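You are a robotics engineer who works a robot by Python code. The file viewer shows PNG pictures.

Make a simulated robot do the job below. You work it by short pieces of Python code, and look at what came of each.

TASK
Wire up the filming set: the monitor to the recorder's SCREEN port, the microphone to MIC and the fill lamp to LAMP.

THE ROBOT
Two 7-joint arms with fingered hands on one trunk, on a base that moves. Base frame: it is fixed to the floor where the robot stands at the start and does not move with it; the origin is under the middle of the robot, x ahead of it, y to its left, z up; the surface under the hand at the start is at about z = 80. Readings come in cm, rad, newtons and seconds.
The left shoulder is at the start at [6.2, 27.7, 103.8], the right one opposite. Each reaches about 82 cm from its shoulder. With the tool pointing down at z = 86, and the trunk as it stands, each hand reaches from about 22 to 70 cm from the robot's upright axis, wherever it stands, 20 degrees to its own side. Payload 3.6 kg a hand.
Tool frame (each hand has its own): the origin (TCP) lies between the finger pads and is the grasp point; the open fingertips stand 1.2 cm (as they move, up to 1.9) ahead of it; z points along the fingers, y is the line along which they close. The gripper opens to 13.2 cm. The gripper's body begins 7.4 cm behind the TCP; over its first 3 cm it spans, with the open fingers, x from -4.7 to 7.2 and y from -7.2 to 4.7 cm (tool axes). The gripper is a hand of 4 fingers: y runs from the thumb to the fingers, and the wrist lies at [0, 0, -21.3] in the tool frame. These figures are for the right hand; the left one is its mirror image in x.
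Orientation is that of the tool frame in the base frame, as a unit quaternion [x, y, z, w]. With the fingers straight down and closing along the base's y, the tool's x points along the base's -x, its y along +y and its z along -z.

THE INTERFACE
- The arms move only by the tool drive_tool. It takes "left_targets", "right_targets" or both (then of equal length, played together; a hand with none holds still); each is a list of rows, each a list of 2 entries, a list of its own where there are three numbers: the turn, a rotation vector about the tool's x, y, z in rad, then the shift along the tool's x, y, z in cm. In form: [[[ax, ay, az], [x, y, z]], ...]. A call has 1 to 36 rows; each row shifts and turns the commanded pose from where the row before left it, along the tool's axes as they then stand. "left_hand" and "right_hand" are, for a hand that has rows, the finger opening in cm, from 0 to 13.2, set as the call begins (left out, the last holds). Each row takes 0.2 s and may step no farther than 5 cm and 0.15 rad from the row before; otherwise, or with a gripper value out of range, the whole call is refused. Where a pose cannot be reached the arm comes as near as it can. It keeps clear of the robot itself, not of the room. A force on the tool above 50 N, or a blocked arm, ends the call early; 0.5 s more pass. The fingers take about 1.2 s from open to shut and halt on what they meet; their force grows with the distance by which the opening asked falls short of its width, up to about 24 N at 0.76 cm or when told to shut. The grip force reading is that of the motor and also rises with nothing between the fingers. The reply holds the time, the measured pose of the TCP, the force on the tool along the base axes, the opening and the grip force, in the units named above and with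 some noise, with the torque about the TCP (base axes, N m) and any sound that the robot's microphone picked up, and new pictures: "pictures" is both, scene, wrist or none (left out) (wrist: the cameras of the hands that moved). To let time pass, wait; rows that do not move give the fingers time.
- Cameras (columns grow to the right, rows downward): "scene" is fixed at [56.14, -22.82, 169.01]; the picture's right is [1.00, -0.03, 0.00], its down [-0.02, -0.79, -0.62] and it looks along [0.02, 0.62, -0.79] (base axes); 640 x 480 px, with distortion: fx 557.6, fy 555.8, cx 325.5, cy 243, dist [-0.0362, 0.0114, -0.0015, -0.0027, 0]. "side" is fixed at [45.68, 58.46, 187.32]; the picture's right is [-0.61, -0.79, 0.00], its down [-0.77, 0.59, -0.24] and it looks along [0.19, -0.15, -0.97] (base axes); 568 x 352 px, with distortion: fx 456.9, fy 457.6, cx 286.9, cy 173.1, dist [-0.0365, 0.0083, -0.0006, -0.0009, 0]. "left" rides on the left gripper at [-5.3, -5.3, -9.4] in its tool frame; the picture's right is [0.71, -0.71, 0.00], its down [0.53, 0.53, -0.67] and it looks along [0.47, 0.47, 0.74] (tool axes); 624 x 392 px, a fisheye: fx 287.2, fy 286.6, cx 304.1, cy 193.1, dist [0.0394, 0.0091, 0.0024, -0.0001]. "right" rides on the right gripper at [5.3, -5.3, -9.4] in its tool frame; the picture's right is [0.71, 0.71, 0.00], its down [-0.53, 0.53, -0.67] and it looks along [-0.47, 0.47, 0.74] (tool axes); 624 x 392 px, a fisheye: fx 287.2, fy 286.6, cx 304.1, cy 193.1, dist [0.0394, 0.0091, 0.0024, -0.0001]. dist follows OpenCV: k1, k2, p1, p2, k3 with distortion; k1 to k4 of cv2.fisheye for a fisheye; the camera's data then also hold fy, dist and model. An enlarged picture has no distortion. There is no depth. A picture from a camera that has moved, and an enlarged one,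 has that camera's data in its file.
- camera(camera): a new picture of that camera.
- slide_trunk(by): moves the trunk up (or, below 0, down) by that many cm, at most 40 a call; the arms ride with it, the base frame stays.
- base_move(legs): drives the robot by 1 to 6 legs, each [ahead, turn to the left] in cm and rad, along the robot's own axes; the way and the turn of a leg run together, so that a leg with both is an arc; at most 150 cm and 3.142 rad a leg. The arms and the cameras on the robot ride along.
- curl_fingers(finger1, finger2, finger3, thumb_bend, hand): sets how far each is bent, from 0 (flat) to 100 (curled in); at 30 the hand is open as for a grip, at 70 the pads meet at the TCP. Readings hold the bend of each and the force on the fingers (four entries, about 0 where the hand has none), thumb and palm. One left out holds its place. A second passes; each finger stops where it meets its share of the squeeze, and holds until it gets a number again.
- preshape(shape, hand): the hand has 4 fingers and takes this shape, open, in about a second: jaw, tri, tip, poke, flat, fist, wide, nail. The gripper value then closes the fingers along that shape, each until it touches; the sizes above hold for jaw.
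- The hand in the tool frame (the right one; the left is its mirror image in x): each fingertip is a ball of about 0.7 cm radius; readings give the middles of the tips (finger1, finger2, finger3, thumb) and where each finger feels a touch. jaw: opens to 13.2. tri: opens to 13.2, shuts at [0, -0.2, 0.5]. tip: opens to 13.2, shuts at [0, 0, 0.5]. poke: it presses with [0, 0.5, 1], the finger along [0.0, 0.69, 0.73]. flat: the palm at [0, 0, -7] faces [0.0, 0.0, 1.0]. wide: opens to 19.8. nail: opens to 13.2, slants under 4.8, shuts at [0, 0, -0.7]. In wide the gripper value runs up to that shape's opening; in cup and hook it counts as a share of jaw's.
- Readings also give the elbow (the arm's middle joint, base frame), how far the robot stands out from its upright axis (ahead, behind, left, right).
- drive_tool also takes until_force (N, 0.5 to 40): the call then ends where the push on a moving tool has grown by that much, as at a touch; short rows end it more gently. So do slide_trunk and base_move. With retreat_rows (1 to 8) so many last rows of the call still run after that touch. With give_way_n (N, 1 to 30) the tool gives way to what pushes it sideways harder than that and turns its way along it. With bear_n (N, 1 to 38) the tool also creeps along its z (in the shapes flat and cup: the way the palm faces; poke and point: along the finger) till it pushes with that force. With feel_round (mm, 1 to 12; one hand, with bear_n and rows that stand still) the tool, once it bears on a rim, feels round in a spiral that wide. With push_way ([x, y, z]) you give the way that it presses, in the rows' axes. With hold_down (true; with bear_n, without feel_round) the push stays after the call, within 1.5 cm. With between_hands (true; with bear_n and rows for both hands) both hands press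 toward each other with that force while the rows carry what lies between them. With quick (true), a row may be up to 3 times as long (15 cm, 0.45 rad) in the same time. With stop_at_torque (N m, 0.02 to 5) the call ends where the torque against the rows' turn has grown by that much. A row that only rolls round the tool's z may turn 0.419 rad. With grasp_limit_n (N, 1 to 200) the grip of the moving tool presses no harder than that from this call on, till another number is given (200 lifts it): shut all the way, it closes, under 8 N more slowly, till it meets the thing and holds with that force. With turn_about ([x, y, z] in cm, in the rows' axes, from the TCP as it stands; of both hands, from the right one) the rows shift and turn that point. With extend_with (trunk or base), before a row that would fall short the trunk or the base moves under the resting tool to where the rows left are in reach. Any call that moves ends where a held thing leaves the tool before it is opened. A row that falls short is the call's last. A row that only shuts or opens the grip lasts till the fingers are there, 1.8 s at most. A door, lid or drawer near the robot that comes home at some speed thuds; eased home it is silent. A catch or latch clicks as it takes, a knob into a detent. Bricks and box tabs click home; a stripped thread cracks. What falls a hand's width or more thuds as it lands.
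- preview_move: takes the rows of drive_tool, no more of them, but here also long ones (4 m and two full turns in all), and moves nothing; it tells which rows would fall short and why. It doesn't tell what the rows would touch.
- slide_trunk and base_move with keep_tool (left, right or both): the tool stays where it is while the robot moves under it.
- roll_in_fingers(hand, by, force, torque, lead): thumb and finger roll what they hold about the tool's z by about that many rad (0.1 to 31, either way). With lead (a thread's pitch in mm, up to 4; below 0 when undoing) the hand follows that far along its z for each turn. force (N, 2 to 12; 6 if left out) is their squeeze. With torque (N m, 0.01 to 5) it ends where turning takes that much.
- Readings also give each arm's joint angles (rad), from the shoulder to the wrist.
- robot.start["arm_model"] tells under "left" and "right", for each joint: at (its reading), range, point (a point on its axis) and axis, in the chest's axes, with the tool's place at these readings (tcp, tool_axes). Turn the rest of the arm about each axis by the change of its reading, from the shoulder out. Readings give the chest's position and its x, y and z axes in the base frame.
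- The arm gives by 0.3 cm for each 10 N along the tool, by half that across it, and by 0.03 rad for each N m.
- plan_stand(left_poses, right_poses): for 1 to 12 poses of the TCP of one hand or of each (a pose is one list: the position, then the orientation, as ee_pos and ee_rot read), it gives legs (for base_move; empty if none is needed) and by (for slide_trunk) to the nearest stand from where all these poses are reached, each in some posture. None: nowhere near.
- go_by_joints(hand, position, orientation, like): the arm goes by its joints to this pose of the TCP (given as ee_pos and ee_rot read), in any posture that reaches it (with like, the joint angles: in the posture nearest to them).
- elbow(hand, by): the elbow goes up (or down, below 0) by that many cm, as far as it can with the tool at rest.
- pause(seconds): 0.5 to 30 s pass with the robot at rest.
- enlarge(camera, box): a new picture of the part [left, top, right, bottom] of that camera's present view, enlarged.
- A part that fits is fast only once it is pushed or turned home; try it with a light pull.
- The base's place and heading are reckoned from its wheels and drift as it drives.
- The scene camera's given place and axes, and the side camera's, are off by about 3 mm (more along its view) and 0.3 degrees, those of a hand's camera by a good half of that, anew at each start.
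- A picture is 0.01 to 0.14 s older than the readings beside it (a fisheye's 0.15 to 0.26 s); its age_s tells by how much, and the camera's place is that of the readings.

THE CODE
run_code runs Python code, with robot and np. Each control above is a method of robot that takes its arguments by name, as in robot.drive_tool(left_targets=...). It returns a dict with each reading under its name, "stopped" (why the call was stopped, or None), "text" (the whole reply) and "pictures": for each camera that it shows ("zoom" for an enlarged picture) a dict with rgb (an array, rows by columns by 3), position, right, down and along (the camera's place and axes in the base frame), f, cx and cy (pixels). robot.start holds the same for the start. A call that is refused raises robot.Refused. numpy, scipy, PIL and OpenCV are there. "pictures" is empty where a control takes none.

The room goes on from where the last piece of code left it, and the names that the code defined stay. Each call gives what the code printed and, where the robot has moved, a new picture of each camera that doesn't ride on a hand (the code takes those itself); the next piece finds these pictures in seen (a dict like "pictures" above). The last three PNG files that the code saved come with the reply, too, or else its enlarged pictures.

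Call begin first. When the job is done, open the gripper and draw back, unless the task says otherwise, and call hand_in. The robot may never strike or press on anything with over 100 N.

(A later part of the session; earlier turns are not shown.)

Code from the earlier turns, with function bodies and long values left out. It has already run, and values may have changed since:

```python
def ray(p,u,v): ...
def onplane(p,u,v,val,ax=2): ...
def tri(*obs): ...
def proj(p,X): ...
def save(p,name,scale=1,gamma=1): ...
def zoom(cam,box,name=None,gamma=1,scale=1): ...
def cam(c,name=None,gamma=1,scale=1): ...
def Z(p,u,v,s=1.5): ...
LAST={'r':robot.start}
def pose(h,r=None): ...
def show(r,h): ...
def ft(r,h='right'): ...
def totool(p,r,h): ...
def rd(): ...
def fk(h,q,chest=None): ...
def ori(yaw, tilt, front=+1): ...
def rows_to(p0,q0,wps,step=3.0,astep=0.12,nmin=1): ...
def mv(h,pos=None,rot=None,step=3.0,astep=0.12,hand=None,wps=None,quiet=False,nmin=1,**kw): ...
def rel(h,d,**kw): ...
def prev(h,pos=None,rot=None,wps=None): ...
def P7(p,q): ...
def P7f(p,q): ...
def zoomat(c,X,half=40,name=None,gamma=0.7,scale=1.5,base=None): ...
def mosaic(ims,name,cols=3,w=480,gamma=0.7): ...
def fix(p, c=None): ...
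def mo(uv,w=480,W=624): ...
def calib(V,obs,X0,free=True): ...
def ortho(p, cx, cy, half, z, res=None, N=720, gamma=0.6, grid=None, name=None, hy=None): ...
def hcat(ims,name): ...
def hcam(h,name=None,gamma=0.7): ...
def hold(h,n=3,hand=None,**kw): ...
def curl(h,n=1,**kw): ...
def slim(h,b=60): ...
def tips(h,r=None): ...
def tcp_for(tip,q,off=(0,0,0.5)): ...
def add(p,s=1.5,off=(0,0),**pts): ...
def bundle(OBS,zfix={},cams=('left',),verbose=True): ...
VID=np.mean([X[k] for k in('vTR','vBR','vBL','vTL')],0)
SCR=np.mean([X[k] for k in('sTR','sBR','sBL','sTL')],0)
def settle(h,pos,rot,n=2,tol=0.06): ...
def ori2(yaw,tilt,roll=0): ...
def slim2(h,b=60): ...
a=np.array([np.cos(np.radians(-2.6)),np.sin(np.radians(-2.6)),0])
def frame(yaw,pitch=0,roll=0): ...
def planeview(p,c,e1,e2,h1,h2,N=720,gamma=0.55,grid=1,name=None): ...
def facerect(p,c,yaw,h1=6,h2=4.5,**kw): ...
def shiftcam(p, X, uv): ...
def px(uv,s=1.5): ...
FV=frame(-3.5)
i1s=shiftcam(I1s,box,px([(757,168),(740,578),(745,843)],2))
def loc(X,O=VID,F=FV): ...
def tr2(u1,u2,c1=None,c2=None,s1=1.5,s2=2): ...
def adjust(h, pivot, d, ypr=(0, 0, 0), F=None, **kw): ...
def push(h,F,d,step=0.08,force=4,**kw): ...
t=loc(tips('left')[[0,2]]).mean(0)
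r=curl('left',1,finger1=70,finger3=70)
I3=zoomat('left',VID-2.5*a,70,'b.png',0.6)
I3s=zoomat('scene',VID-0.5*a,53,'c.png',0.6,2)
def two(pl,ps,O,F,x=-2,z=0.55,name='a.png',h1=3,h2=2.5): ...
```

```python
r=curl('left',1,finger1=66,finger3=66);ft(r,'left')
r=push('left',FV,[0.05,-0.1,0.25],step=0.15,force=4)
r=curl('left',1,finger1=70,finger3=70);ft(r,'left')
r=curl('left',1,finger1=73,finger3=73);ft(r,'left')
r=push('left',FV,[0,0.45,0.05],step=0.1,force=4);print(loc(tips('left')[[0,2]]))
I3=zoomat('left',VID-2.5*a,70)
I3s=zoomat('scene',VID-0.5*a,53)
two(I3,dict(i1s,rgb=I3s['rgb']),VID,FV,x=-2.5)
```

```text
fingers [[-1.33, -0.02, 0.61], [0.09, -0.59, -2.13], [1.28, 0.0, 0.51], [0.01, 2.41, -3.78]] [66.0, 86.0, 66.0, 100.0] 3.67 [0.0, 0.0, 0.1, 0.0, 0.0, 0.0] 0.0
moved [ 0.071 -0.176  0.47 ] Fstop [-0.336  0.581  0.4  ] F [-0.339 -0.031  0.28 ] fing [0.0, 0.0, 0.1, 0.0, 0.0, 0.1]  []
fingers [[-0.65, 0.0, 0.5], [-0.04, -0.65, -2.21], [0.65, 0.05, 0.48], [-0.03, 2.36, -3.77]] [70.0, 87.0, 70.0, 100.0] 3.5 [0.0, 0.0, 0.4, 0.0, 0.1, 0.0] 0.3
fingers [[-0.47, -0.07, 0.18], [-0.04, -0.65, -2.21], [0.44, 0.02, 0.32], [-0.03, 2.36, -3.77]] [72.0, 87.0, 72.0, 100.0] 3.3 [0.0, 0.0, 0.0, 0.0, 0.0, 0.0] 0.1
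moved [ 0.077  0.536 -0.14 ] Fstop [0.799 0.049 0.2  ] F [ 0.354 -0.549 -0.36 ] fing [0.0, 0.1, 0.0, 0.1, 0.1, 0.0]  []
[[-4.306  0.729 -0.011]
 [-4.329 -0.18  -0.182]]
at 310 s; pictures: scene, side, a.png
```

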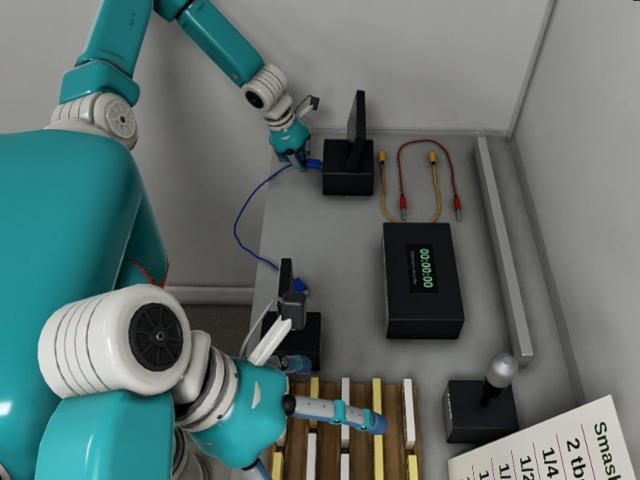

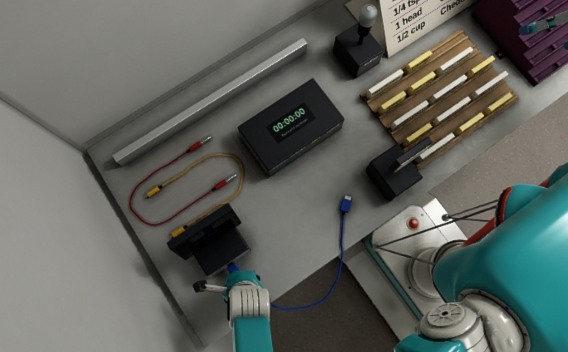

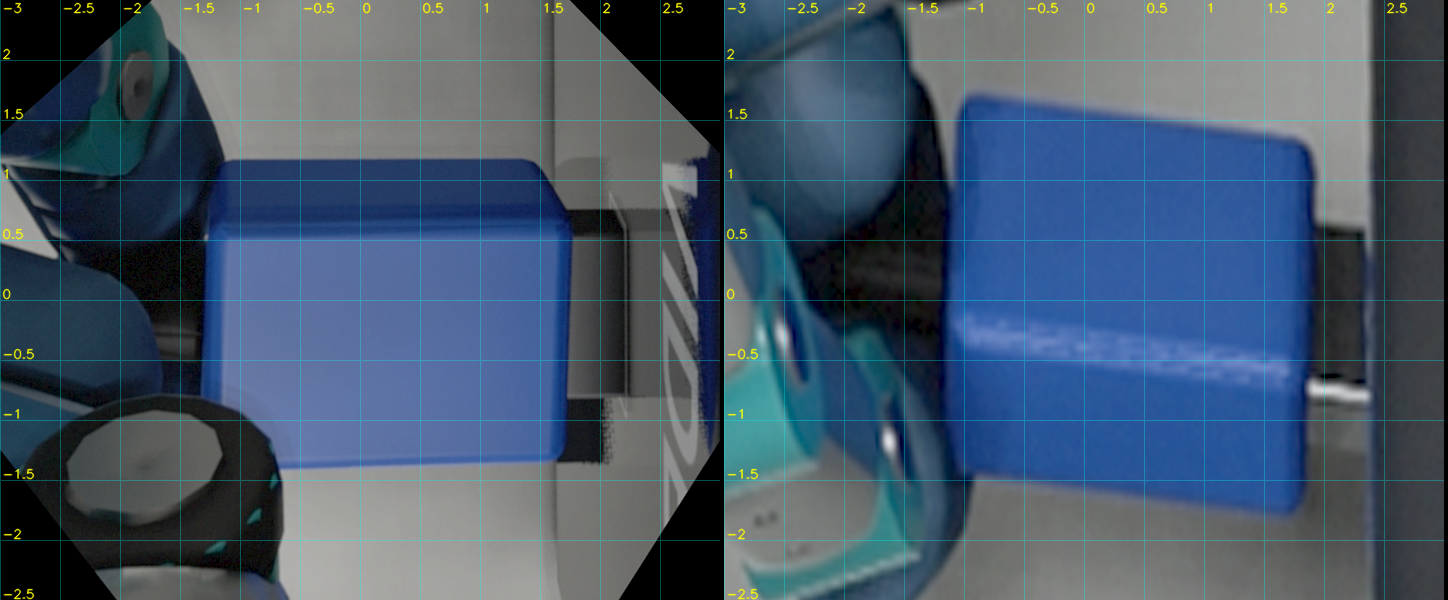

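```python
r=push('left',FV,[0.1,-0.12,-0.28],step=0.1,force=5);print(loc(tips('left')[[0,2]]))
I3=zoomat('left',VID-2.5*a,70);I3s=zoomat('scene',VID-0.5*a,53)
two(I3,dict(i1s,rgb=I3s['rgb']),VID,FV,x=-2.5,name='a.png')
r=push('left',FV,[1.3,0,0],step=0.08,force=18);print(loc(tips('left')[[0,2]]));print(r['text'][-400:])
I3=zoomat('left',VID-2.5*a,70);I3s=zoomat('scene',VID-0.5*a,53,'c.png',0.6,2)
two(I3,dict(i1s,rgb=I3s['rgb']),VID,FV,x=-2.5,name='b.png')
```

```text
moved [ 0.078 -0.135 -0.1  ] Fstop [-1.086 -0.267 -1.2  ] F [-1.153 -0.471 -0.27 ] fing [0.0, 0.1, 0.1, 0.0, 0.0, 0.0]  []
[[-4.227  0.593 -0.111]
 [-4.25  -0.316 -0.282]]
moved [ 0.655  0.1   -0.06 ] Fstop [-8.678 -0.631 -0.4  ] F [-9.626 -0.519 -1.27 ] fing [0.1, 0.0, 12.2, 0.1, 0.1, 0.0]  ['heard: snap']
[[-3.574  0.694 -0.171]
 [-3.56   0.048 -0.452]]
96, 2.251, -1.398, 1.819, -0.122]
right_elbow: [41.6, -33.16, 128.9]
left joints allow a turn about the tool's z of: [3.491, -2.269]
trunk travel left (down, up): [-42.3, 25.3]
robot x, y, heading: [17.9, 15.7, -0.041]
stands out: [44.2, 25.4, 65.2, 54.6]
chest position: [18.63, 15.46, 114.61]
chest axes: [[0.9986, -0.0446, -0.0291], [0.0446, 0.999, -0.0002], [0.0291, -0.0011, 0.9996]]
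heard: snap
at 317 s; pictures: scene, side, a.png, c.png, b.png
```

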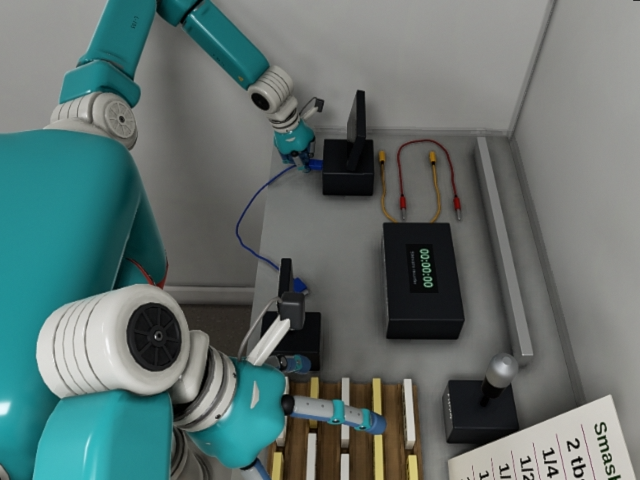

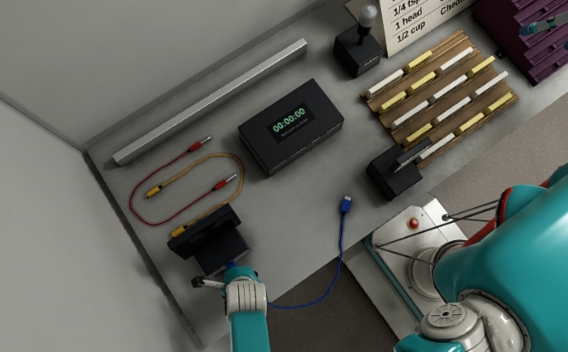

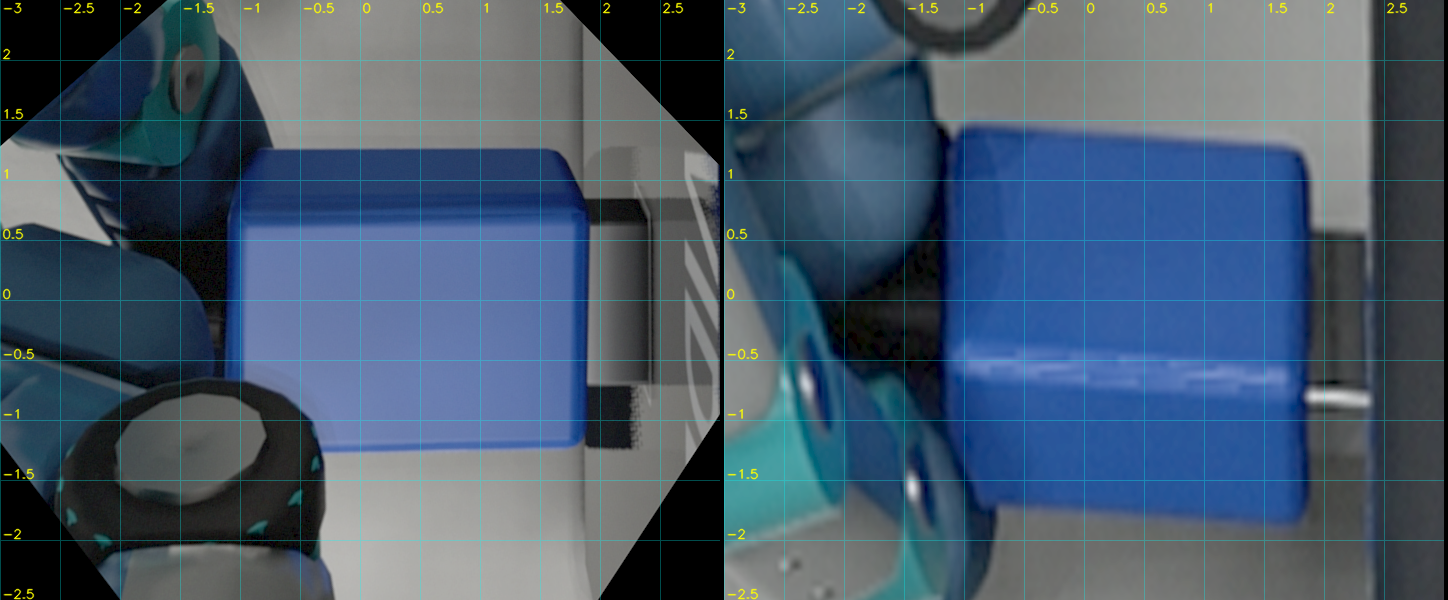

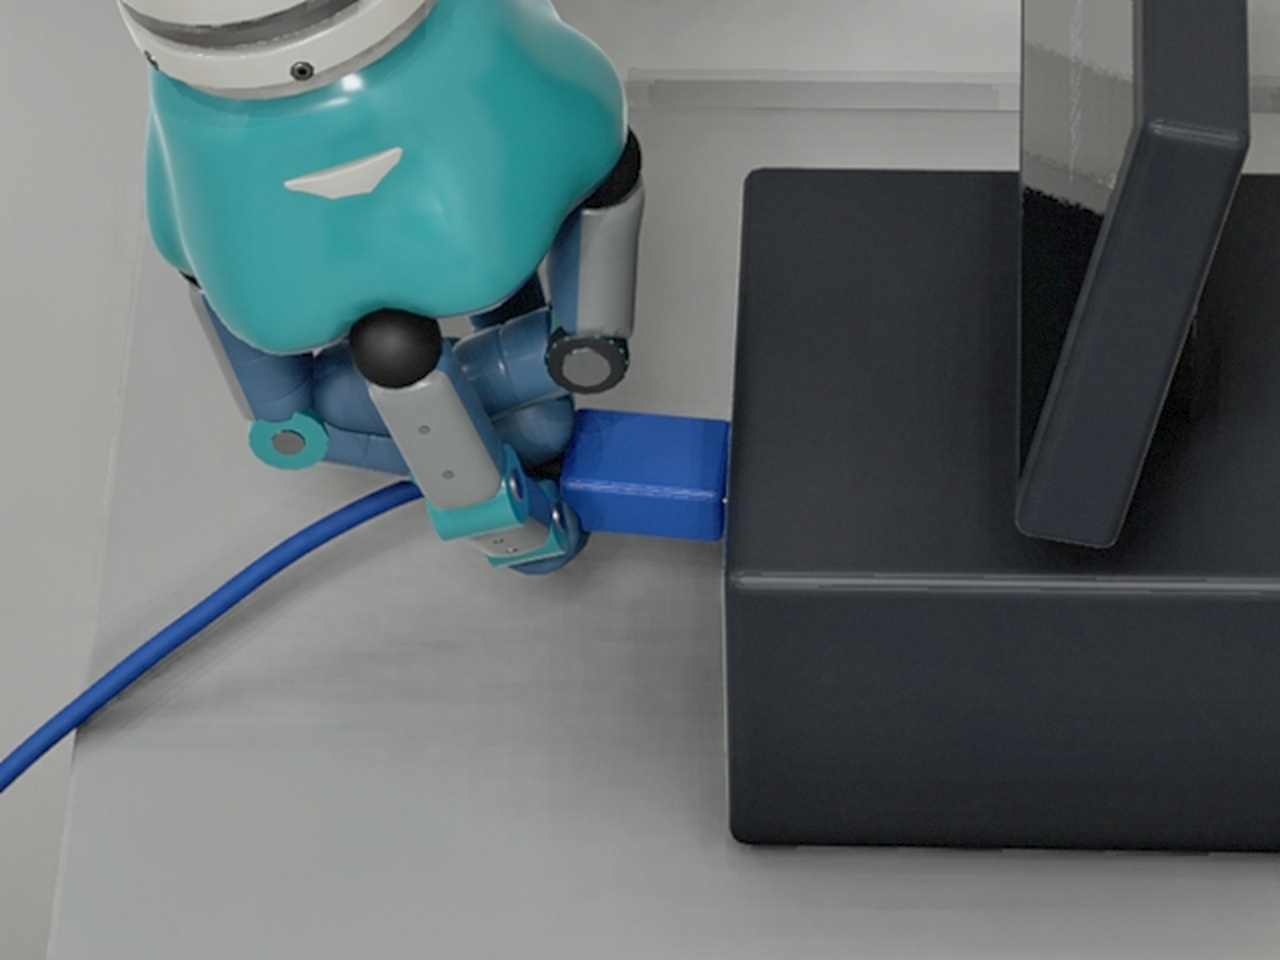

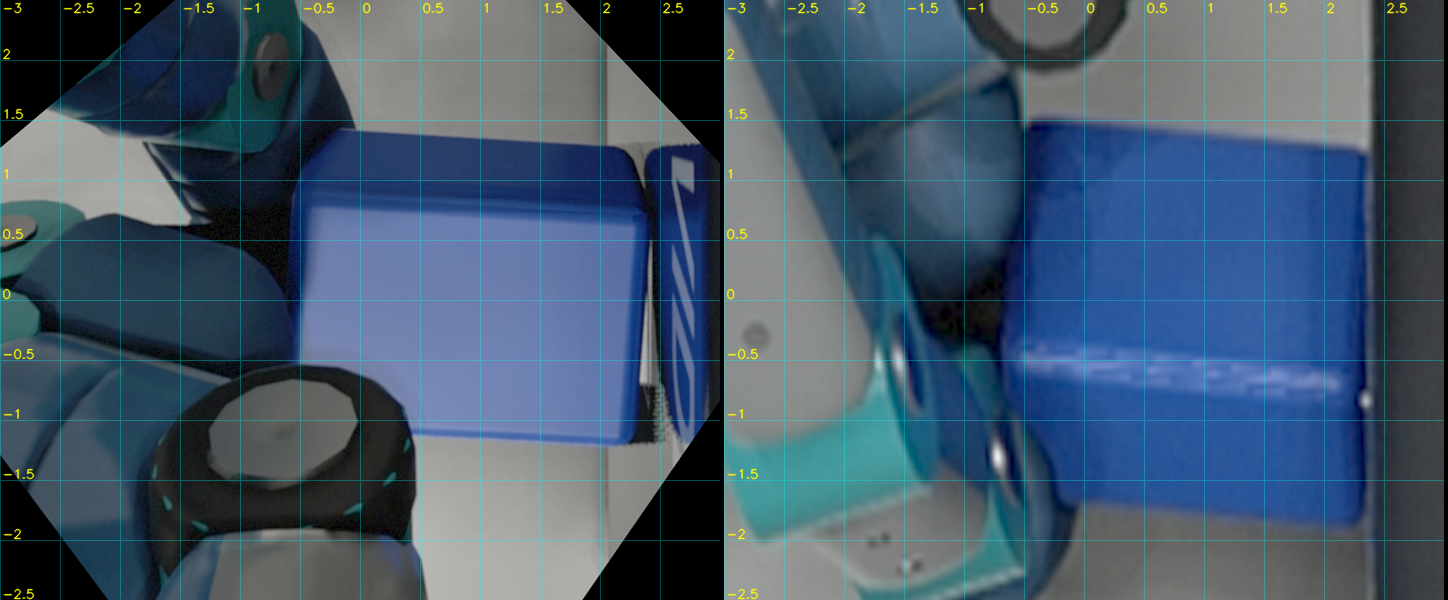

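```python
r=push('left',FV,[-0.6,0,-0.1],step=0.15,force=30)
r=curl('left',1,finger1=60,finger3=60);ft(r,'left')
r=push('left',FV,[-1.0,0,4],step=0.7,force=4)
I3=zoomat('left',VID-1.5*a,55,'a.png',0.6);I3s=zoomat('scene',VID-0.5*a,53,'c.png',0.6,2)
two(I3,dict(i1s,rgb=I3s['rgb']),VID,FV,x=-2.0,name='b.png')
```

```text
t=318.4 left pos [53.43 66.54 83.38] z [ 0.286  0.006 -0.958] y [-0.958  0.039 -0.285] F [-1.7, 0.0, -1.6] w 3.13 g 1.0 elb [26.75, 73.6, 122.59] stop stopped in row 4 (left hand): the held thing left the tool; the commanded pose is now the measured one
moved [ 0.004 -0.06  -0.19 ] Fstop [-1.697 -0.104 -1.6  ] F [-2.472 -0.542 -0.42 ] fing [0.0, 0.1, 4.3, 0.0, 0.1, 0.1] stopped in row 4 (left hand): the held thing left the tool;  []
fingers [[-2.32, 0.01, 0.55], [0.06, -0.67, -2.04], [2.79, -0.05, 0.65], [-0.01, 2.38, -3.72]] [60.0, 86.0, 57.0, 100.0] 3.91 [0.0, 0.1, 0.0, 0.1, 0.0, 0.0] 0.0
moved [-0.926 -0.097  3.94 ] Fstop [ 0.556  0.735 -0.1  ] F [-0.307 -0.059 -0.07 ] fing [0.1, 0.0, 0.0, 0.0, 0.1, 0.0]  []
at 323 s; pictures: scene, side, a.png, c.png, b.png
```

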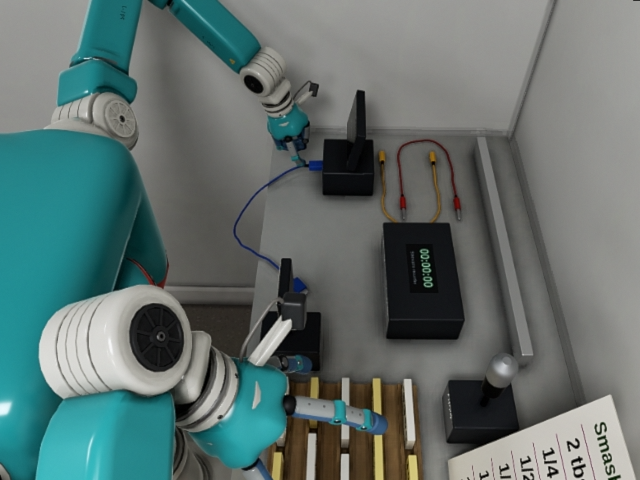

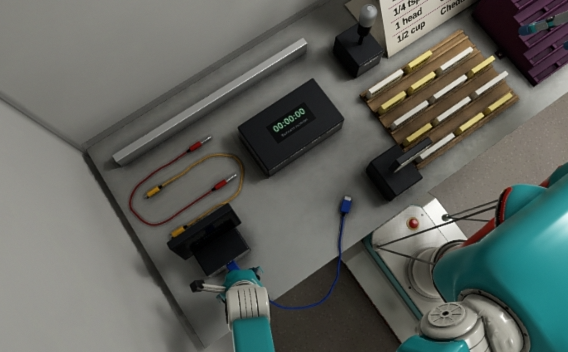

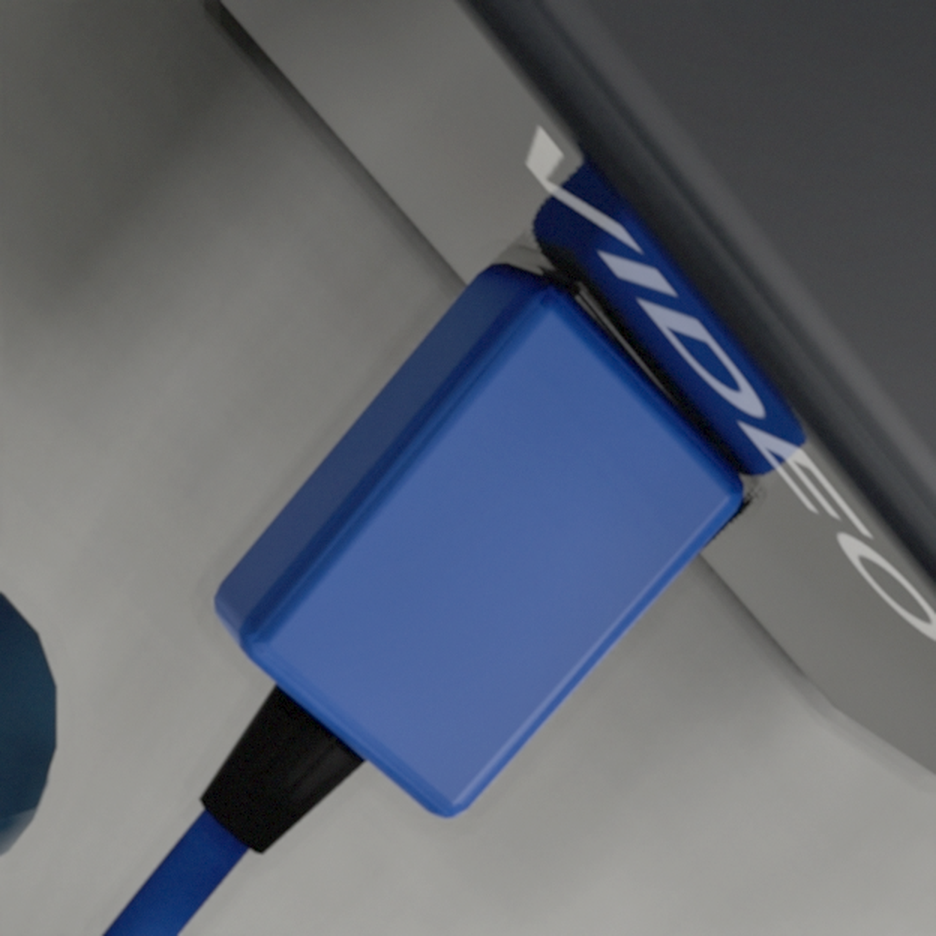

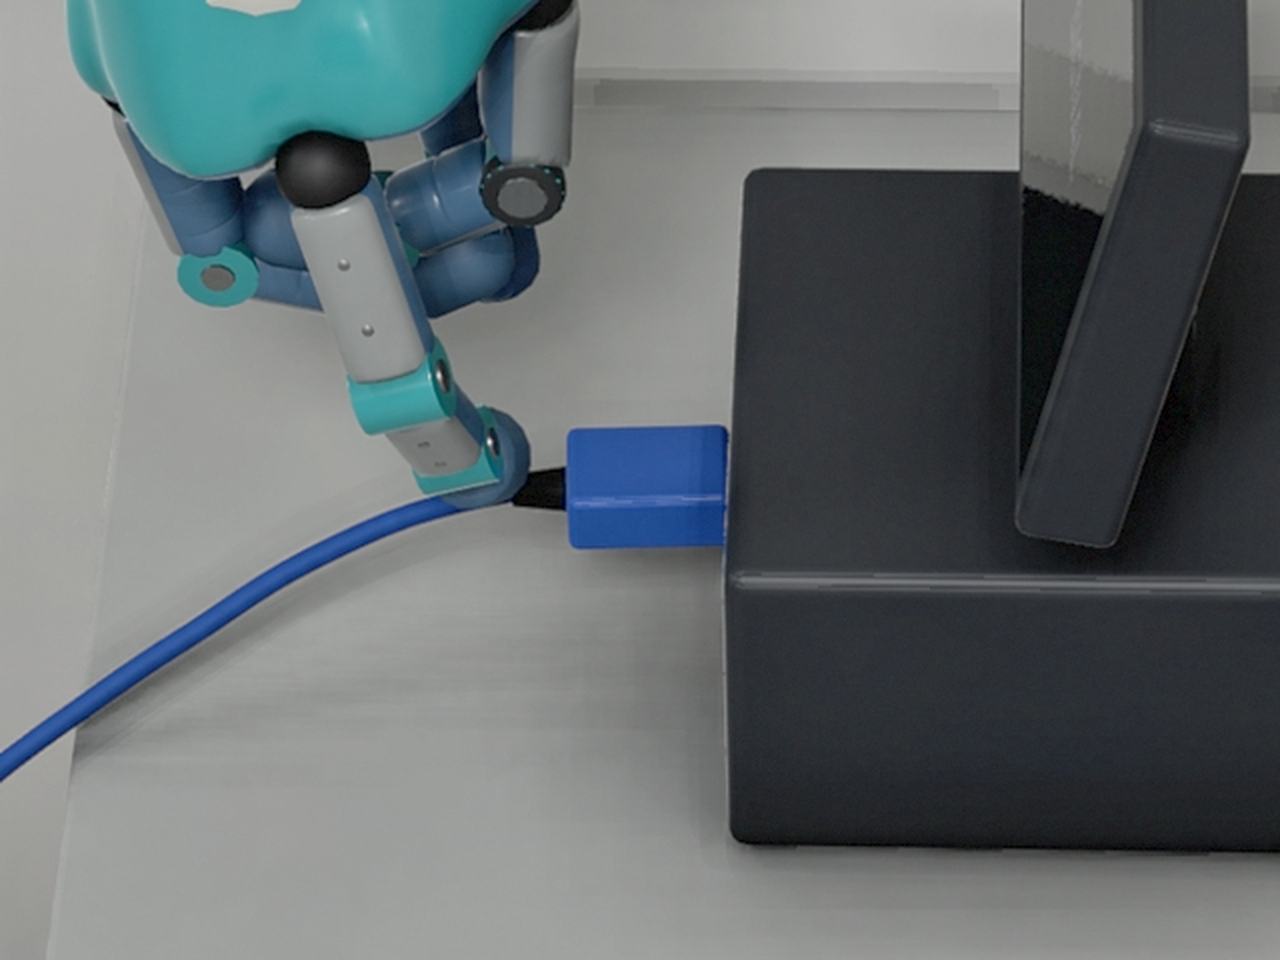

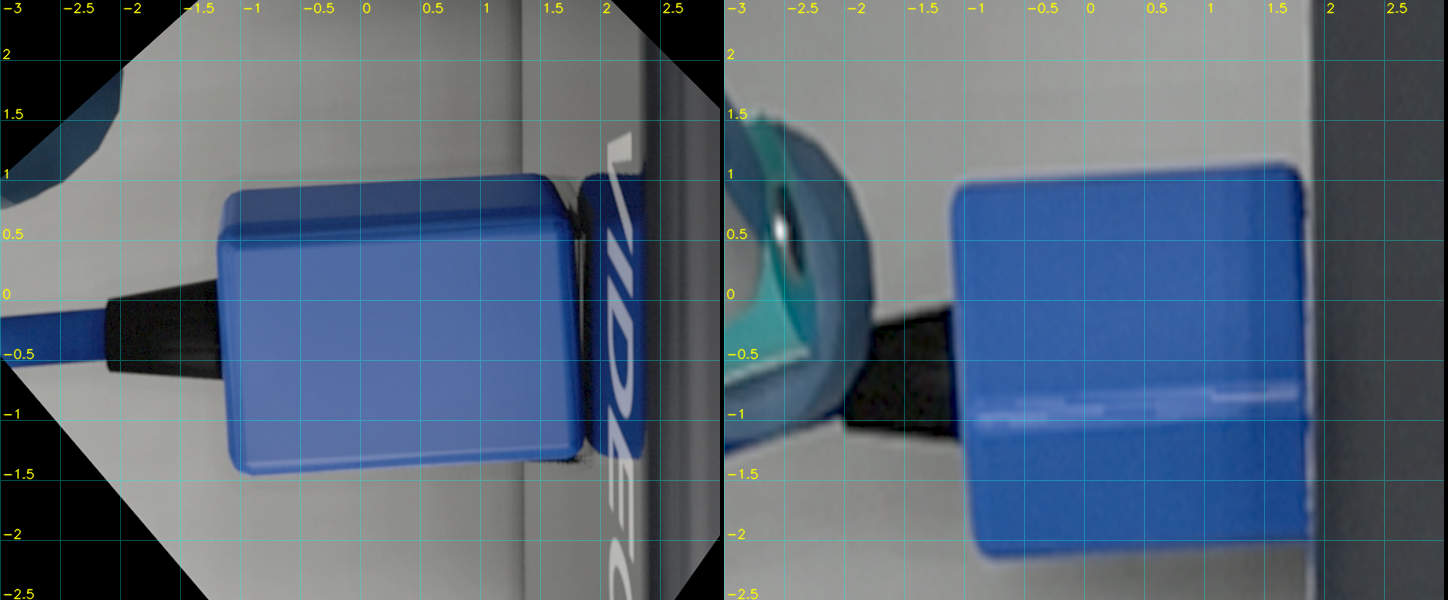

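```python
q=ori2(-58,20)
r=mv('left',wps=[([51,62,93],None),([52,48,92],ori2(-30,20)),(tcp_for([51.5,37.5,85.5],q),q)],step=2);rd();print(r['left_joint angles'])
P1=zoomat('left',[52.3,36,81],60,'a.png')
ortho(P1,52.3,36,4,81.1,name='b.png')
```

```text
t=327.0 left pos [51.23 37.51 85.88] z [ 0.178 -0.285 -0.942] y [-0.496  0.801 -0.336] F [0.3, -0.1, -0.6] w 3.92 g 0.1 elb [36.16, 70.15, 105.58] stop None
[0.532, 1.222, -0.756, 2.449, -2.03, 1.29, 0.258]
at 327 s; pictures: scene, side, a.png, b.png
```

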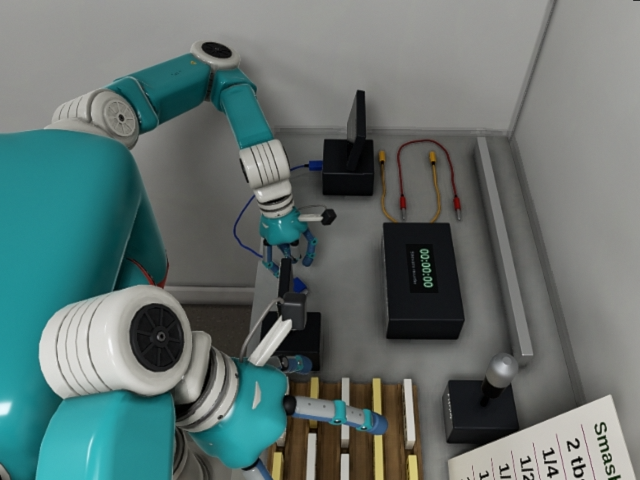

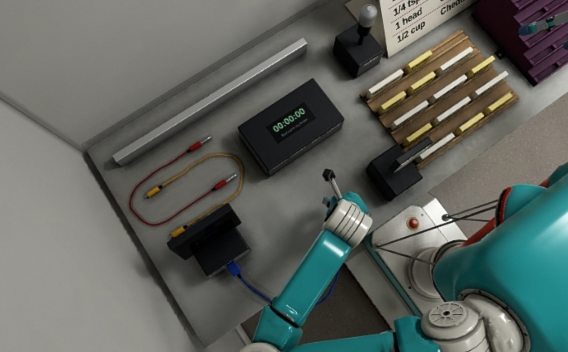

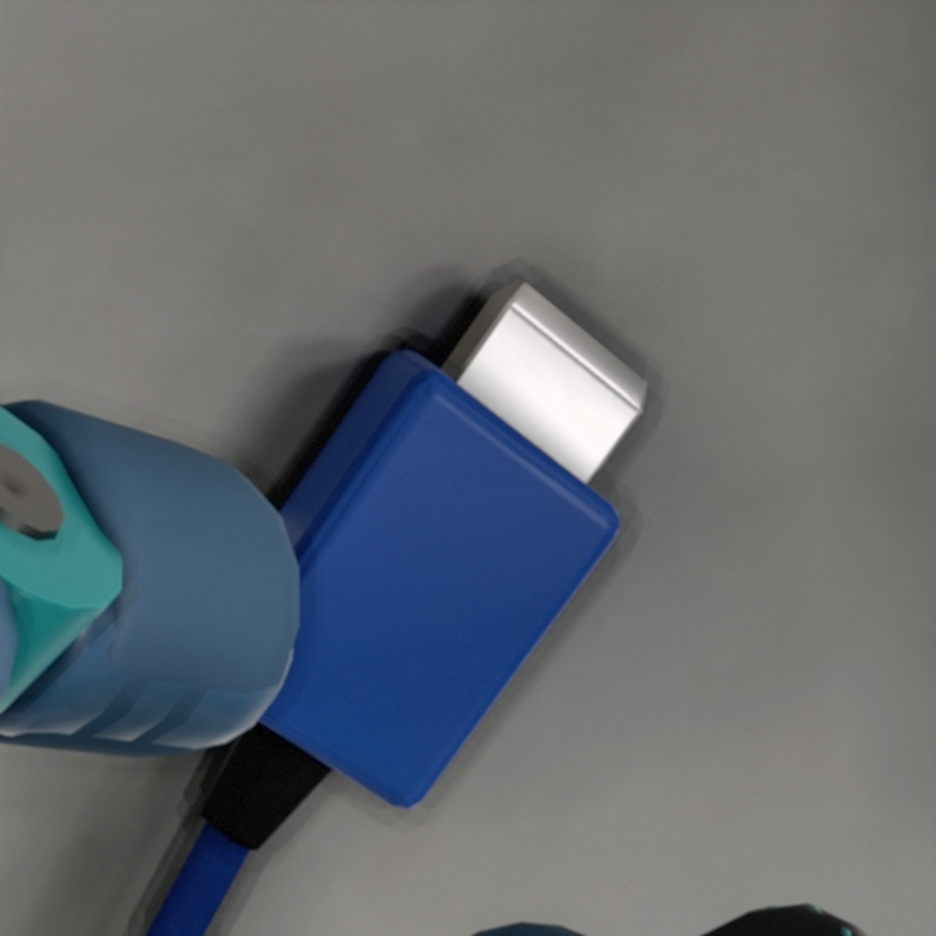

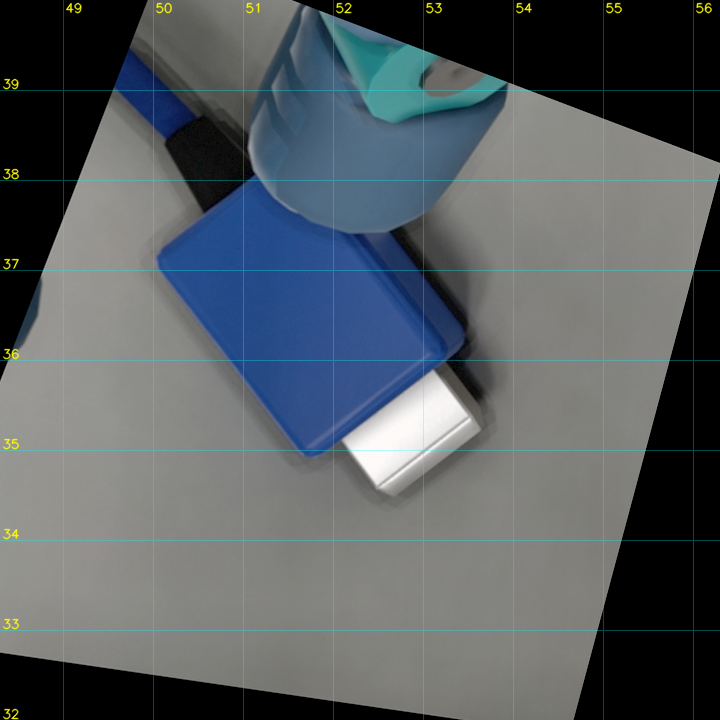

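```python
def descend(h,G,q,zt=80.72,hover=82.3):
    r=mv(h,tcp_for([*G,hover+1],q),q,step=0.8,until_force=3,quiet=True)
    settle(h,tcp_for([*G,hover],q),q)
    r=mv(h,tcp_for([*G,zt],q),q,step=0.15,until_force=2,quiet=True);rd();show(LAST['r'],h);print(tips(h)[[0,2]]);ft(LAST['r'],h)
q=ori2(-52,20);G=np.array([51.64,36.6])-0.4*frame(-52).apply([1,0,0])[:2]
curl('left',1,finger1=60,finger3=60)
descend('left',G,q)
P2=zoomat('left',[*G,81],75,'a.png');ortho(P2,*G,4,81.1,name='b.png')
```

```text
t=331.8 left pos [51.42 37.05 82.78] z [ 0.212 -0.265 -0.941] y [-0.577  0.743 -0.339] F [0.5, 0.4, -1.3] w 3.93 g 0.1 elb [35.57, 69.49, 103.01] stop None
t=334.9 left pos [51.14 37.09 81.39] z [ 0.212 -0.273 -0.938] y [-0.577  0.74  -0.346] F [0.3, 1.3, 3.2] w 3.95 g 1.4 elb [35.18, 69.46, 102.23] stop stopped in row 11 (left hand): the force on the tool changed by as much as was asked; the commanded pose now lies on the row's line, as far along as the tool got
t=335.4 left pos [51.14 37.08 81.39] z [ 0.212 -0.273 -0.938] y [-0.577  0.74  -0.346] F [0.1, 0.3, 2.1] w 4.01 g 1.5 elb [35.18, 69.46, 102.23] stop None
[[53.081 38.364 80.87 ]
 [49.419 35.563 80.898]]
fingers [[-2.32, 0.01, 0.55], [-0.02, -0.65, -2.12], [2.29, 0.04, 0.51], [0.09, 2.39, -3.8]] [60.0, 86.0, 60.0, 100.0] 4.01 [1.5, 0.0, 1.0, 0.0, 0.2, 0.1] 1.5
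at 335 s; pictures: scene, side, a.png, b.png
```

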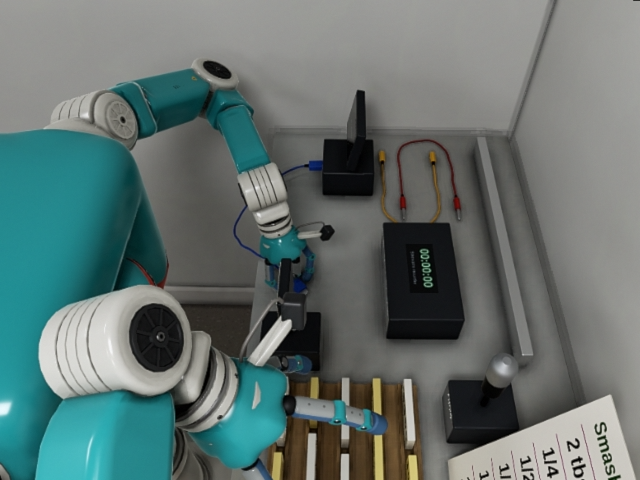

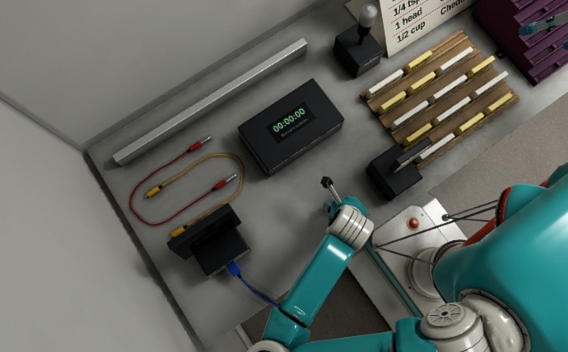

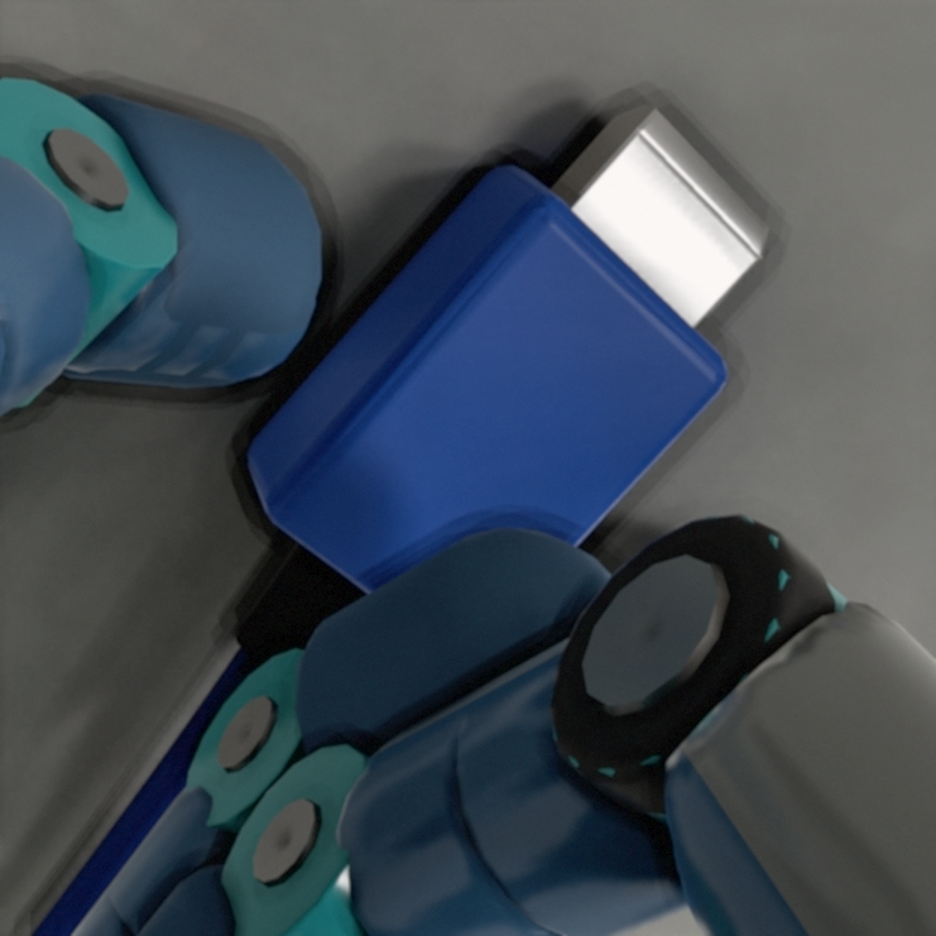

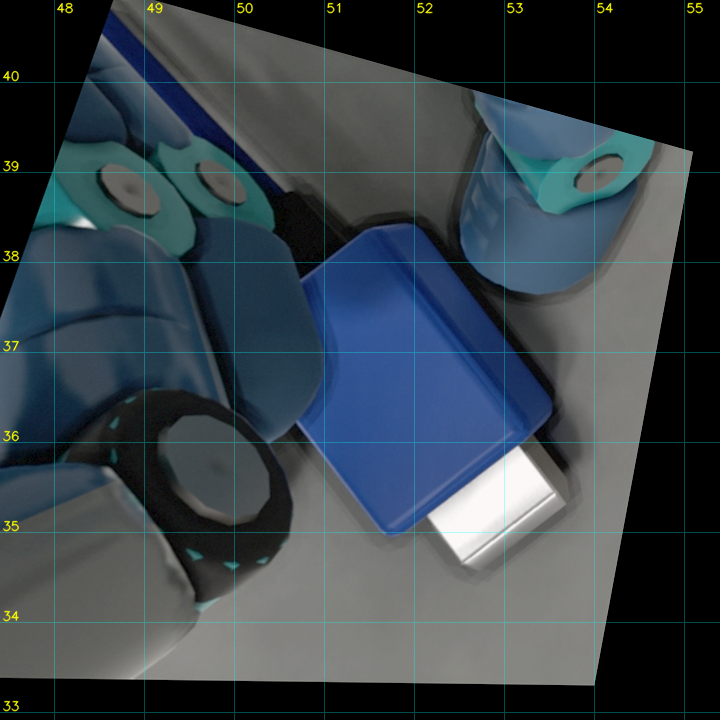

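```python
def pinch(h,steps=(63,65,67),tight=(72,78),up=0.15):
    r=rel(h,[0,0,up],nmin=2,quiet=True)
    hold(h,1,grasp_limit_n=12)
    for b in steps:
        r=curl(h,1,finger1=b,finger3=b);print(b,r[h+'_fingertips'][0],r[h+'_fingertips'][2],r[h+'_finger forces'],r[h+'_contact_force'])
    r=rel(h,[0,0,0.5],nmin=2,quiet=True)
    r=curl(h,1,finger1=tight[0],finger3=tight[0]);print(r[h+'_fingertips'][0],r[h+'_fingertips'][2],r[h+'_finger forces'],r[h+'_contact_force'])
    r=rel(h,[0,0,1.5],step=0.5,quiet=True)
    hold(h,1,grasp_limit_n=200)
    r=curl(h,1,finger1=tight[1],finger3=tight[1]);rd();ft(LAST['r'],h)
def inhand(h,name='a.png',half=70):
    p,q=pose(h);return zoomat(h,p+q.apply([0,-1,1]),half,name)
pinch('left')
H1=inhand('left');zoomat('scene',pose('left')[0],35,'b.png')
```

```text
t=336.5 left pos [50.99 37.34 81.33] z [ 0.211 -0.273 -0.939] y [-0.577  0.74  -0.345] F [-0.9, -0.7, 0.5] w 3.95 g 0.0 elb [35.03, 69.25, 102.45] stop stopped in row 2 (left hand): the held thing left the tool; the commanded pose is now the measured one
63 [-1.94, -0.03, 0.56] [1.94, 0.03, 0.48] [0.0, 0.1, 0.0, 0.0, 0.1, 0.1] [0.3, 0.1, 1.0]
65 [-1.46, 0.03, 0.61] [1.65, -0.02, 0.64] [3.1, 0.0, 3.7, 0.0, 0.0, 0.0] [0.9, -0.3, 1.4]
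67 [-1.48, 0.0, 0.65] [1.43, -0.03, 0.75] [5.9, 0.0, 3.6, 0.0, 0.0, 0.0] [-0.7, 1.4, 3.6]
[-1.71, -0.1, 0.83] [1.42, 0.01, 0.73] [3.2, 0.0, 3.2, 0.1, 0.0, 0.0] [-0.2, -0.3, 0.5]
fingers [[-1.71, -0.1, 0.83], [0.03, -0.59, -2.29], [1.2, -0.05, 0.64], [-0.01, 2.45, -3.76]] [63.0, 87.0, 65.0, 100.0] 3.94 [7.6, 0.0, 7.5, 0.0, 0.0, 0.1] 7.4
at 345 s; pictures: scene, side, a.png, b.png
```

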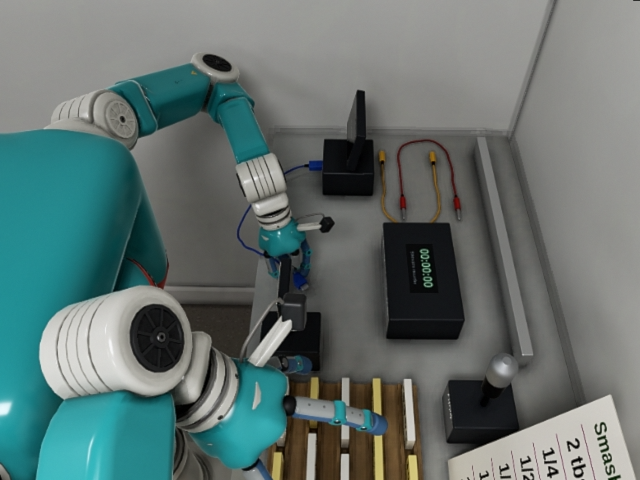

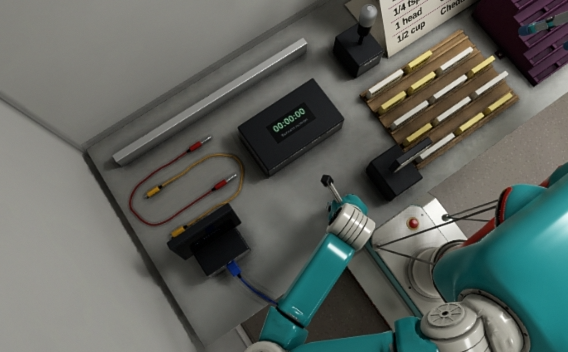

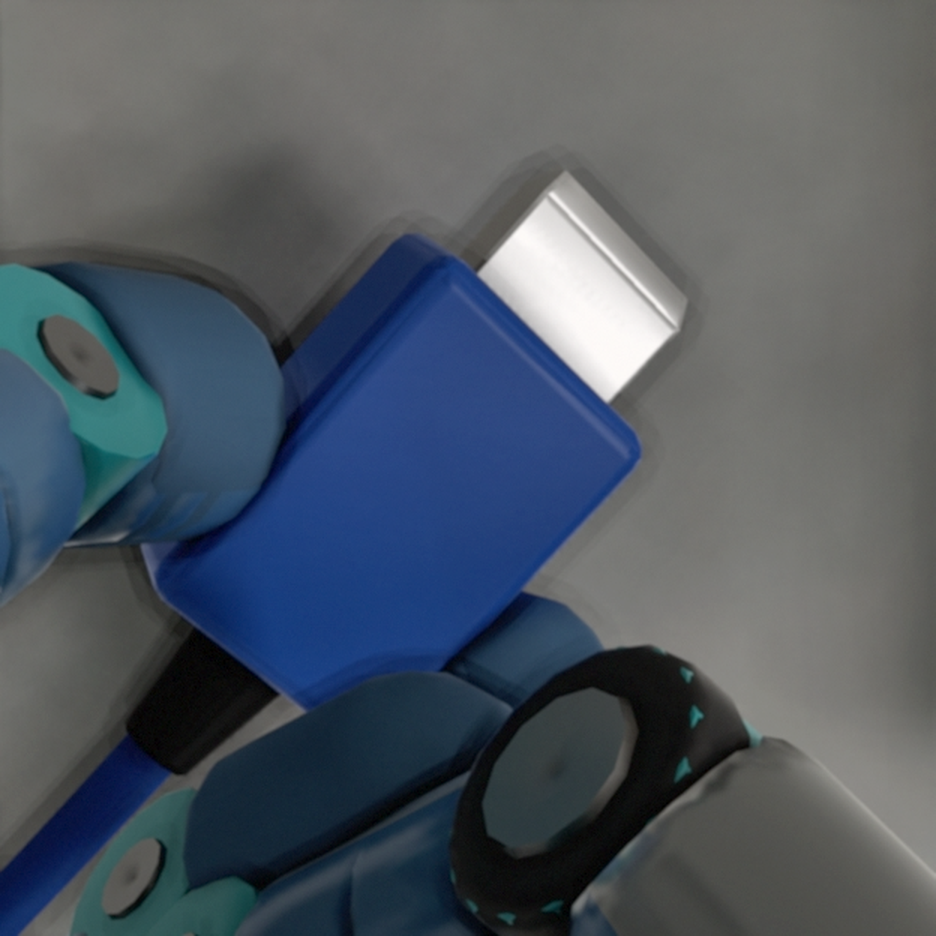

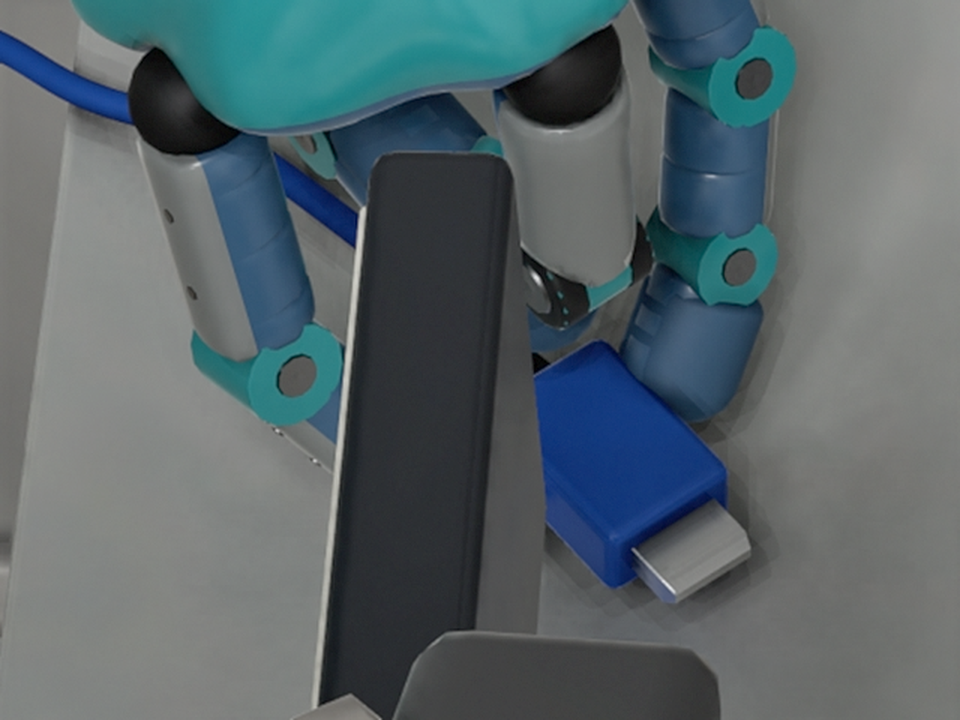

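```python
FR=frame(-2.6);aR=FR.apply([1,0,0])
q=ori2(-2.6,20)
tgt=tcp_for(SCR-4.0*aR+[0,0,0.3],q,(-0.25,0,0.73))
r=mv('left',wps=[([54,40,86],ori2(-30,20)),(tgt-3*aR+[0,0,1],q)],step=1.2,astep=0.08)
mv('left',tgt,q,step=0.6,until_force=3);settle('left',tgt,q)
I1=zoomat('left',SCR-1.5*aR,65,'a.png',0.6)
I1s=zoomat('scene',SCR-1.0*aR+[0,-1,0],53,'b.png',0.6,2)
Iw=zoomat('scene',[72,36,84],90,'c.png',0.6,2)
```

```text
t=348.2 left pos [60.88 43.59 85.61] z [ 0.345 -0.016 -0.938] y [-0.937  0.043 -0.345] F [-0.3, 0.0, 0.4] w 3.9 g 7.3 elb [37.69, 68.16, 102.03] stop None
t=349.8 left pos [63.69 43.82 84.62] z [ 0.334 -0.016 -0.942] y [-0.941  0.045 -0.335] F [0.4, -0.1, -0.7] w 3.9 g 7.9 elb [39.25, 67.08, 101.96] stop None
t=350.9 left pos [63.87 43.64 84.75] z [ 0.342 -0.016 -0.939] y [-0.938  0.043 -0.343] F [0.2, 0.1, -0.8] w 3.91 g 7.8 elb [39.2, 66.55, 102.09] stop None
at 351 s; pictures: scene, side, a.png, b.png, c.png
```

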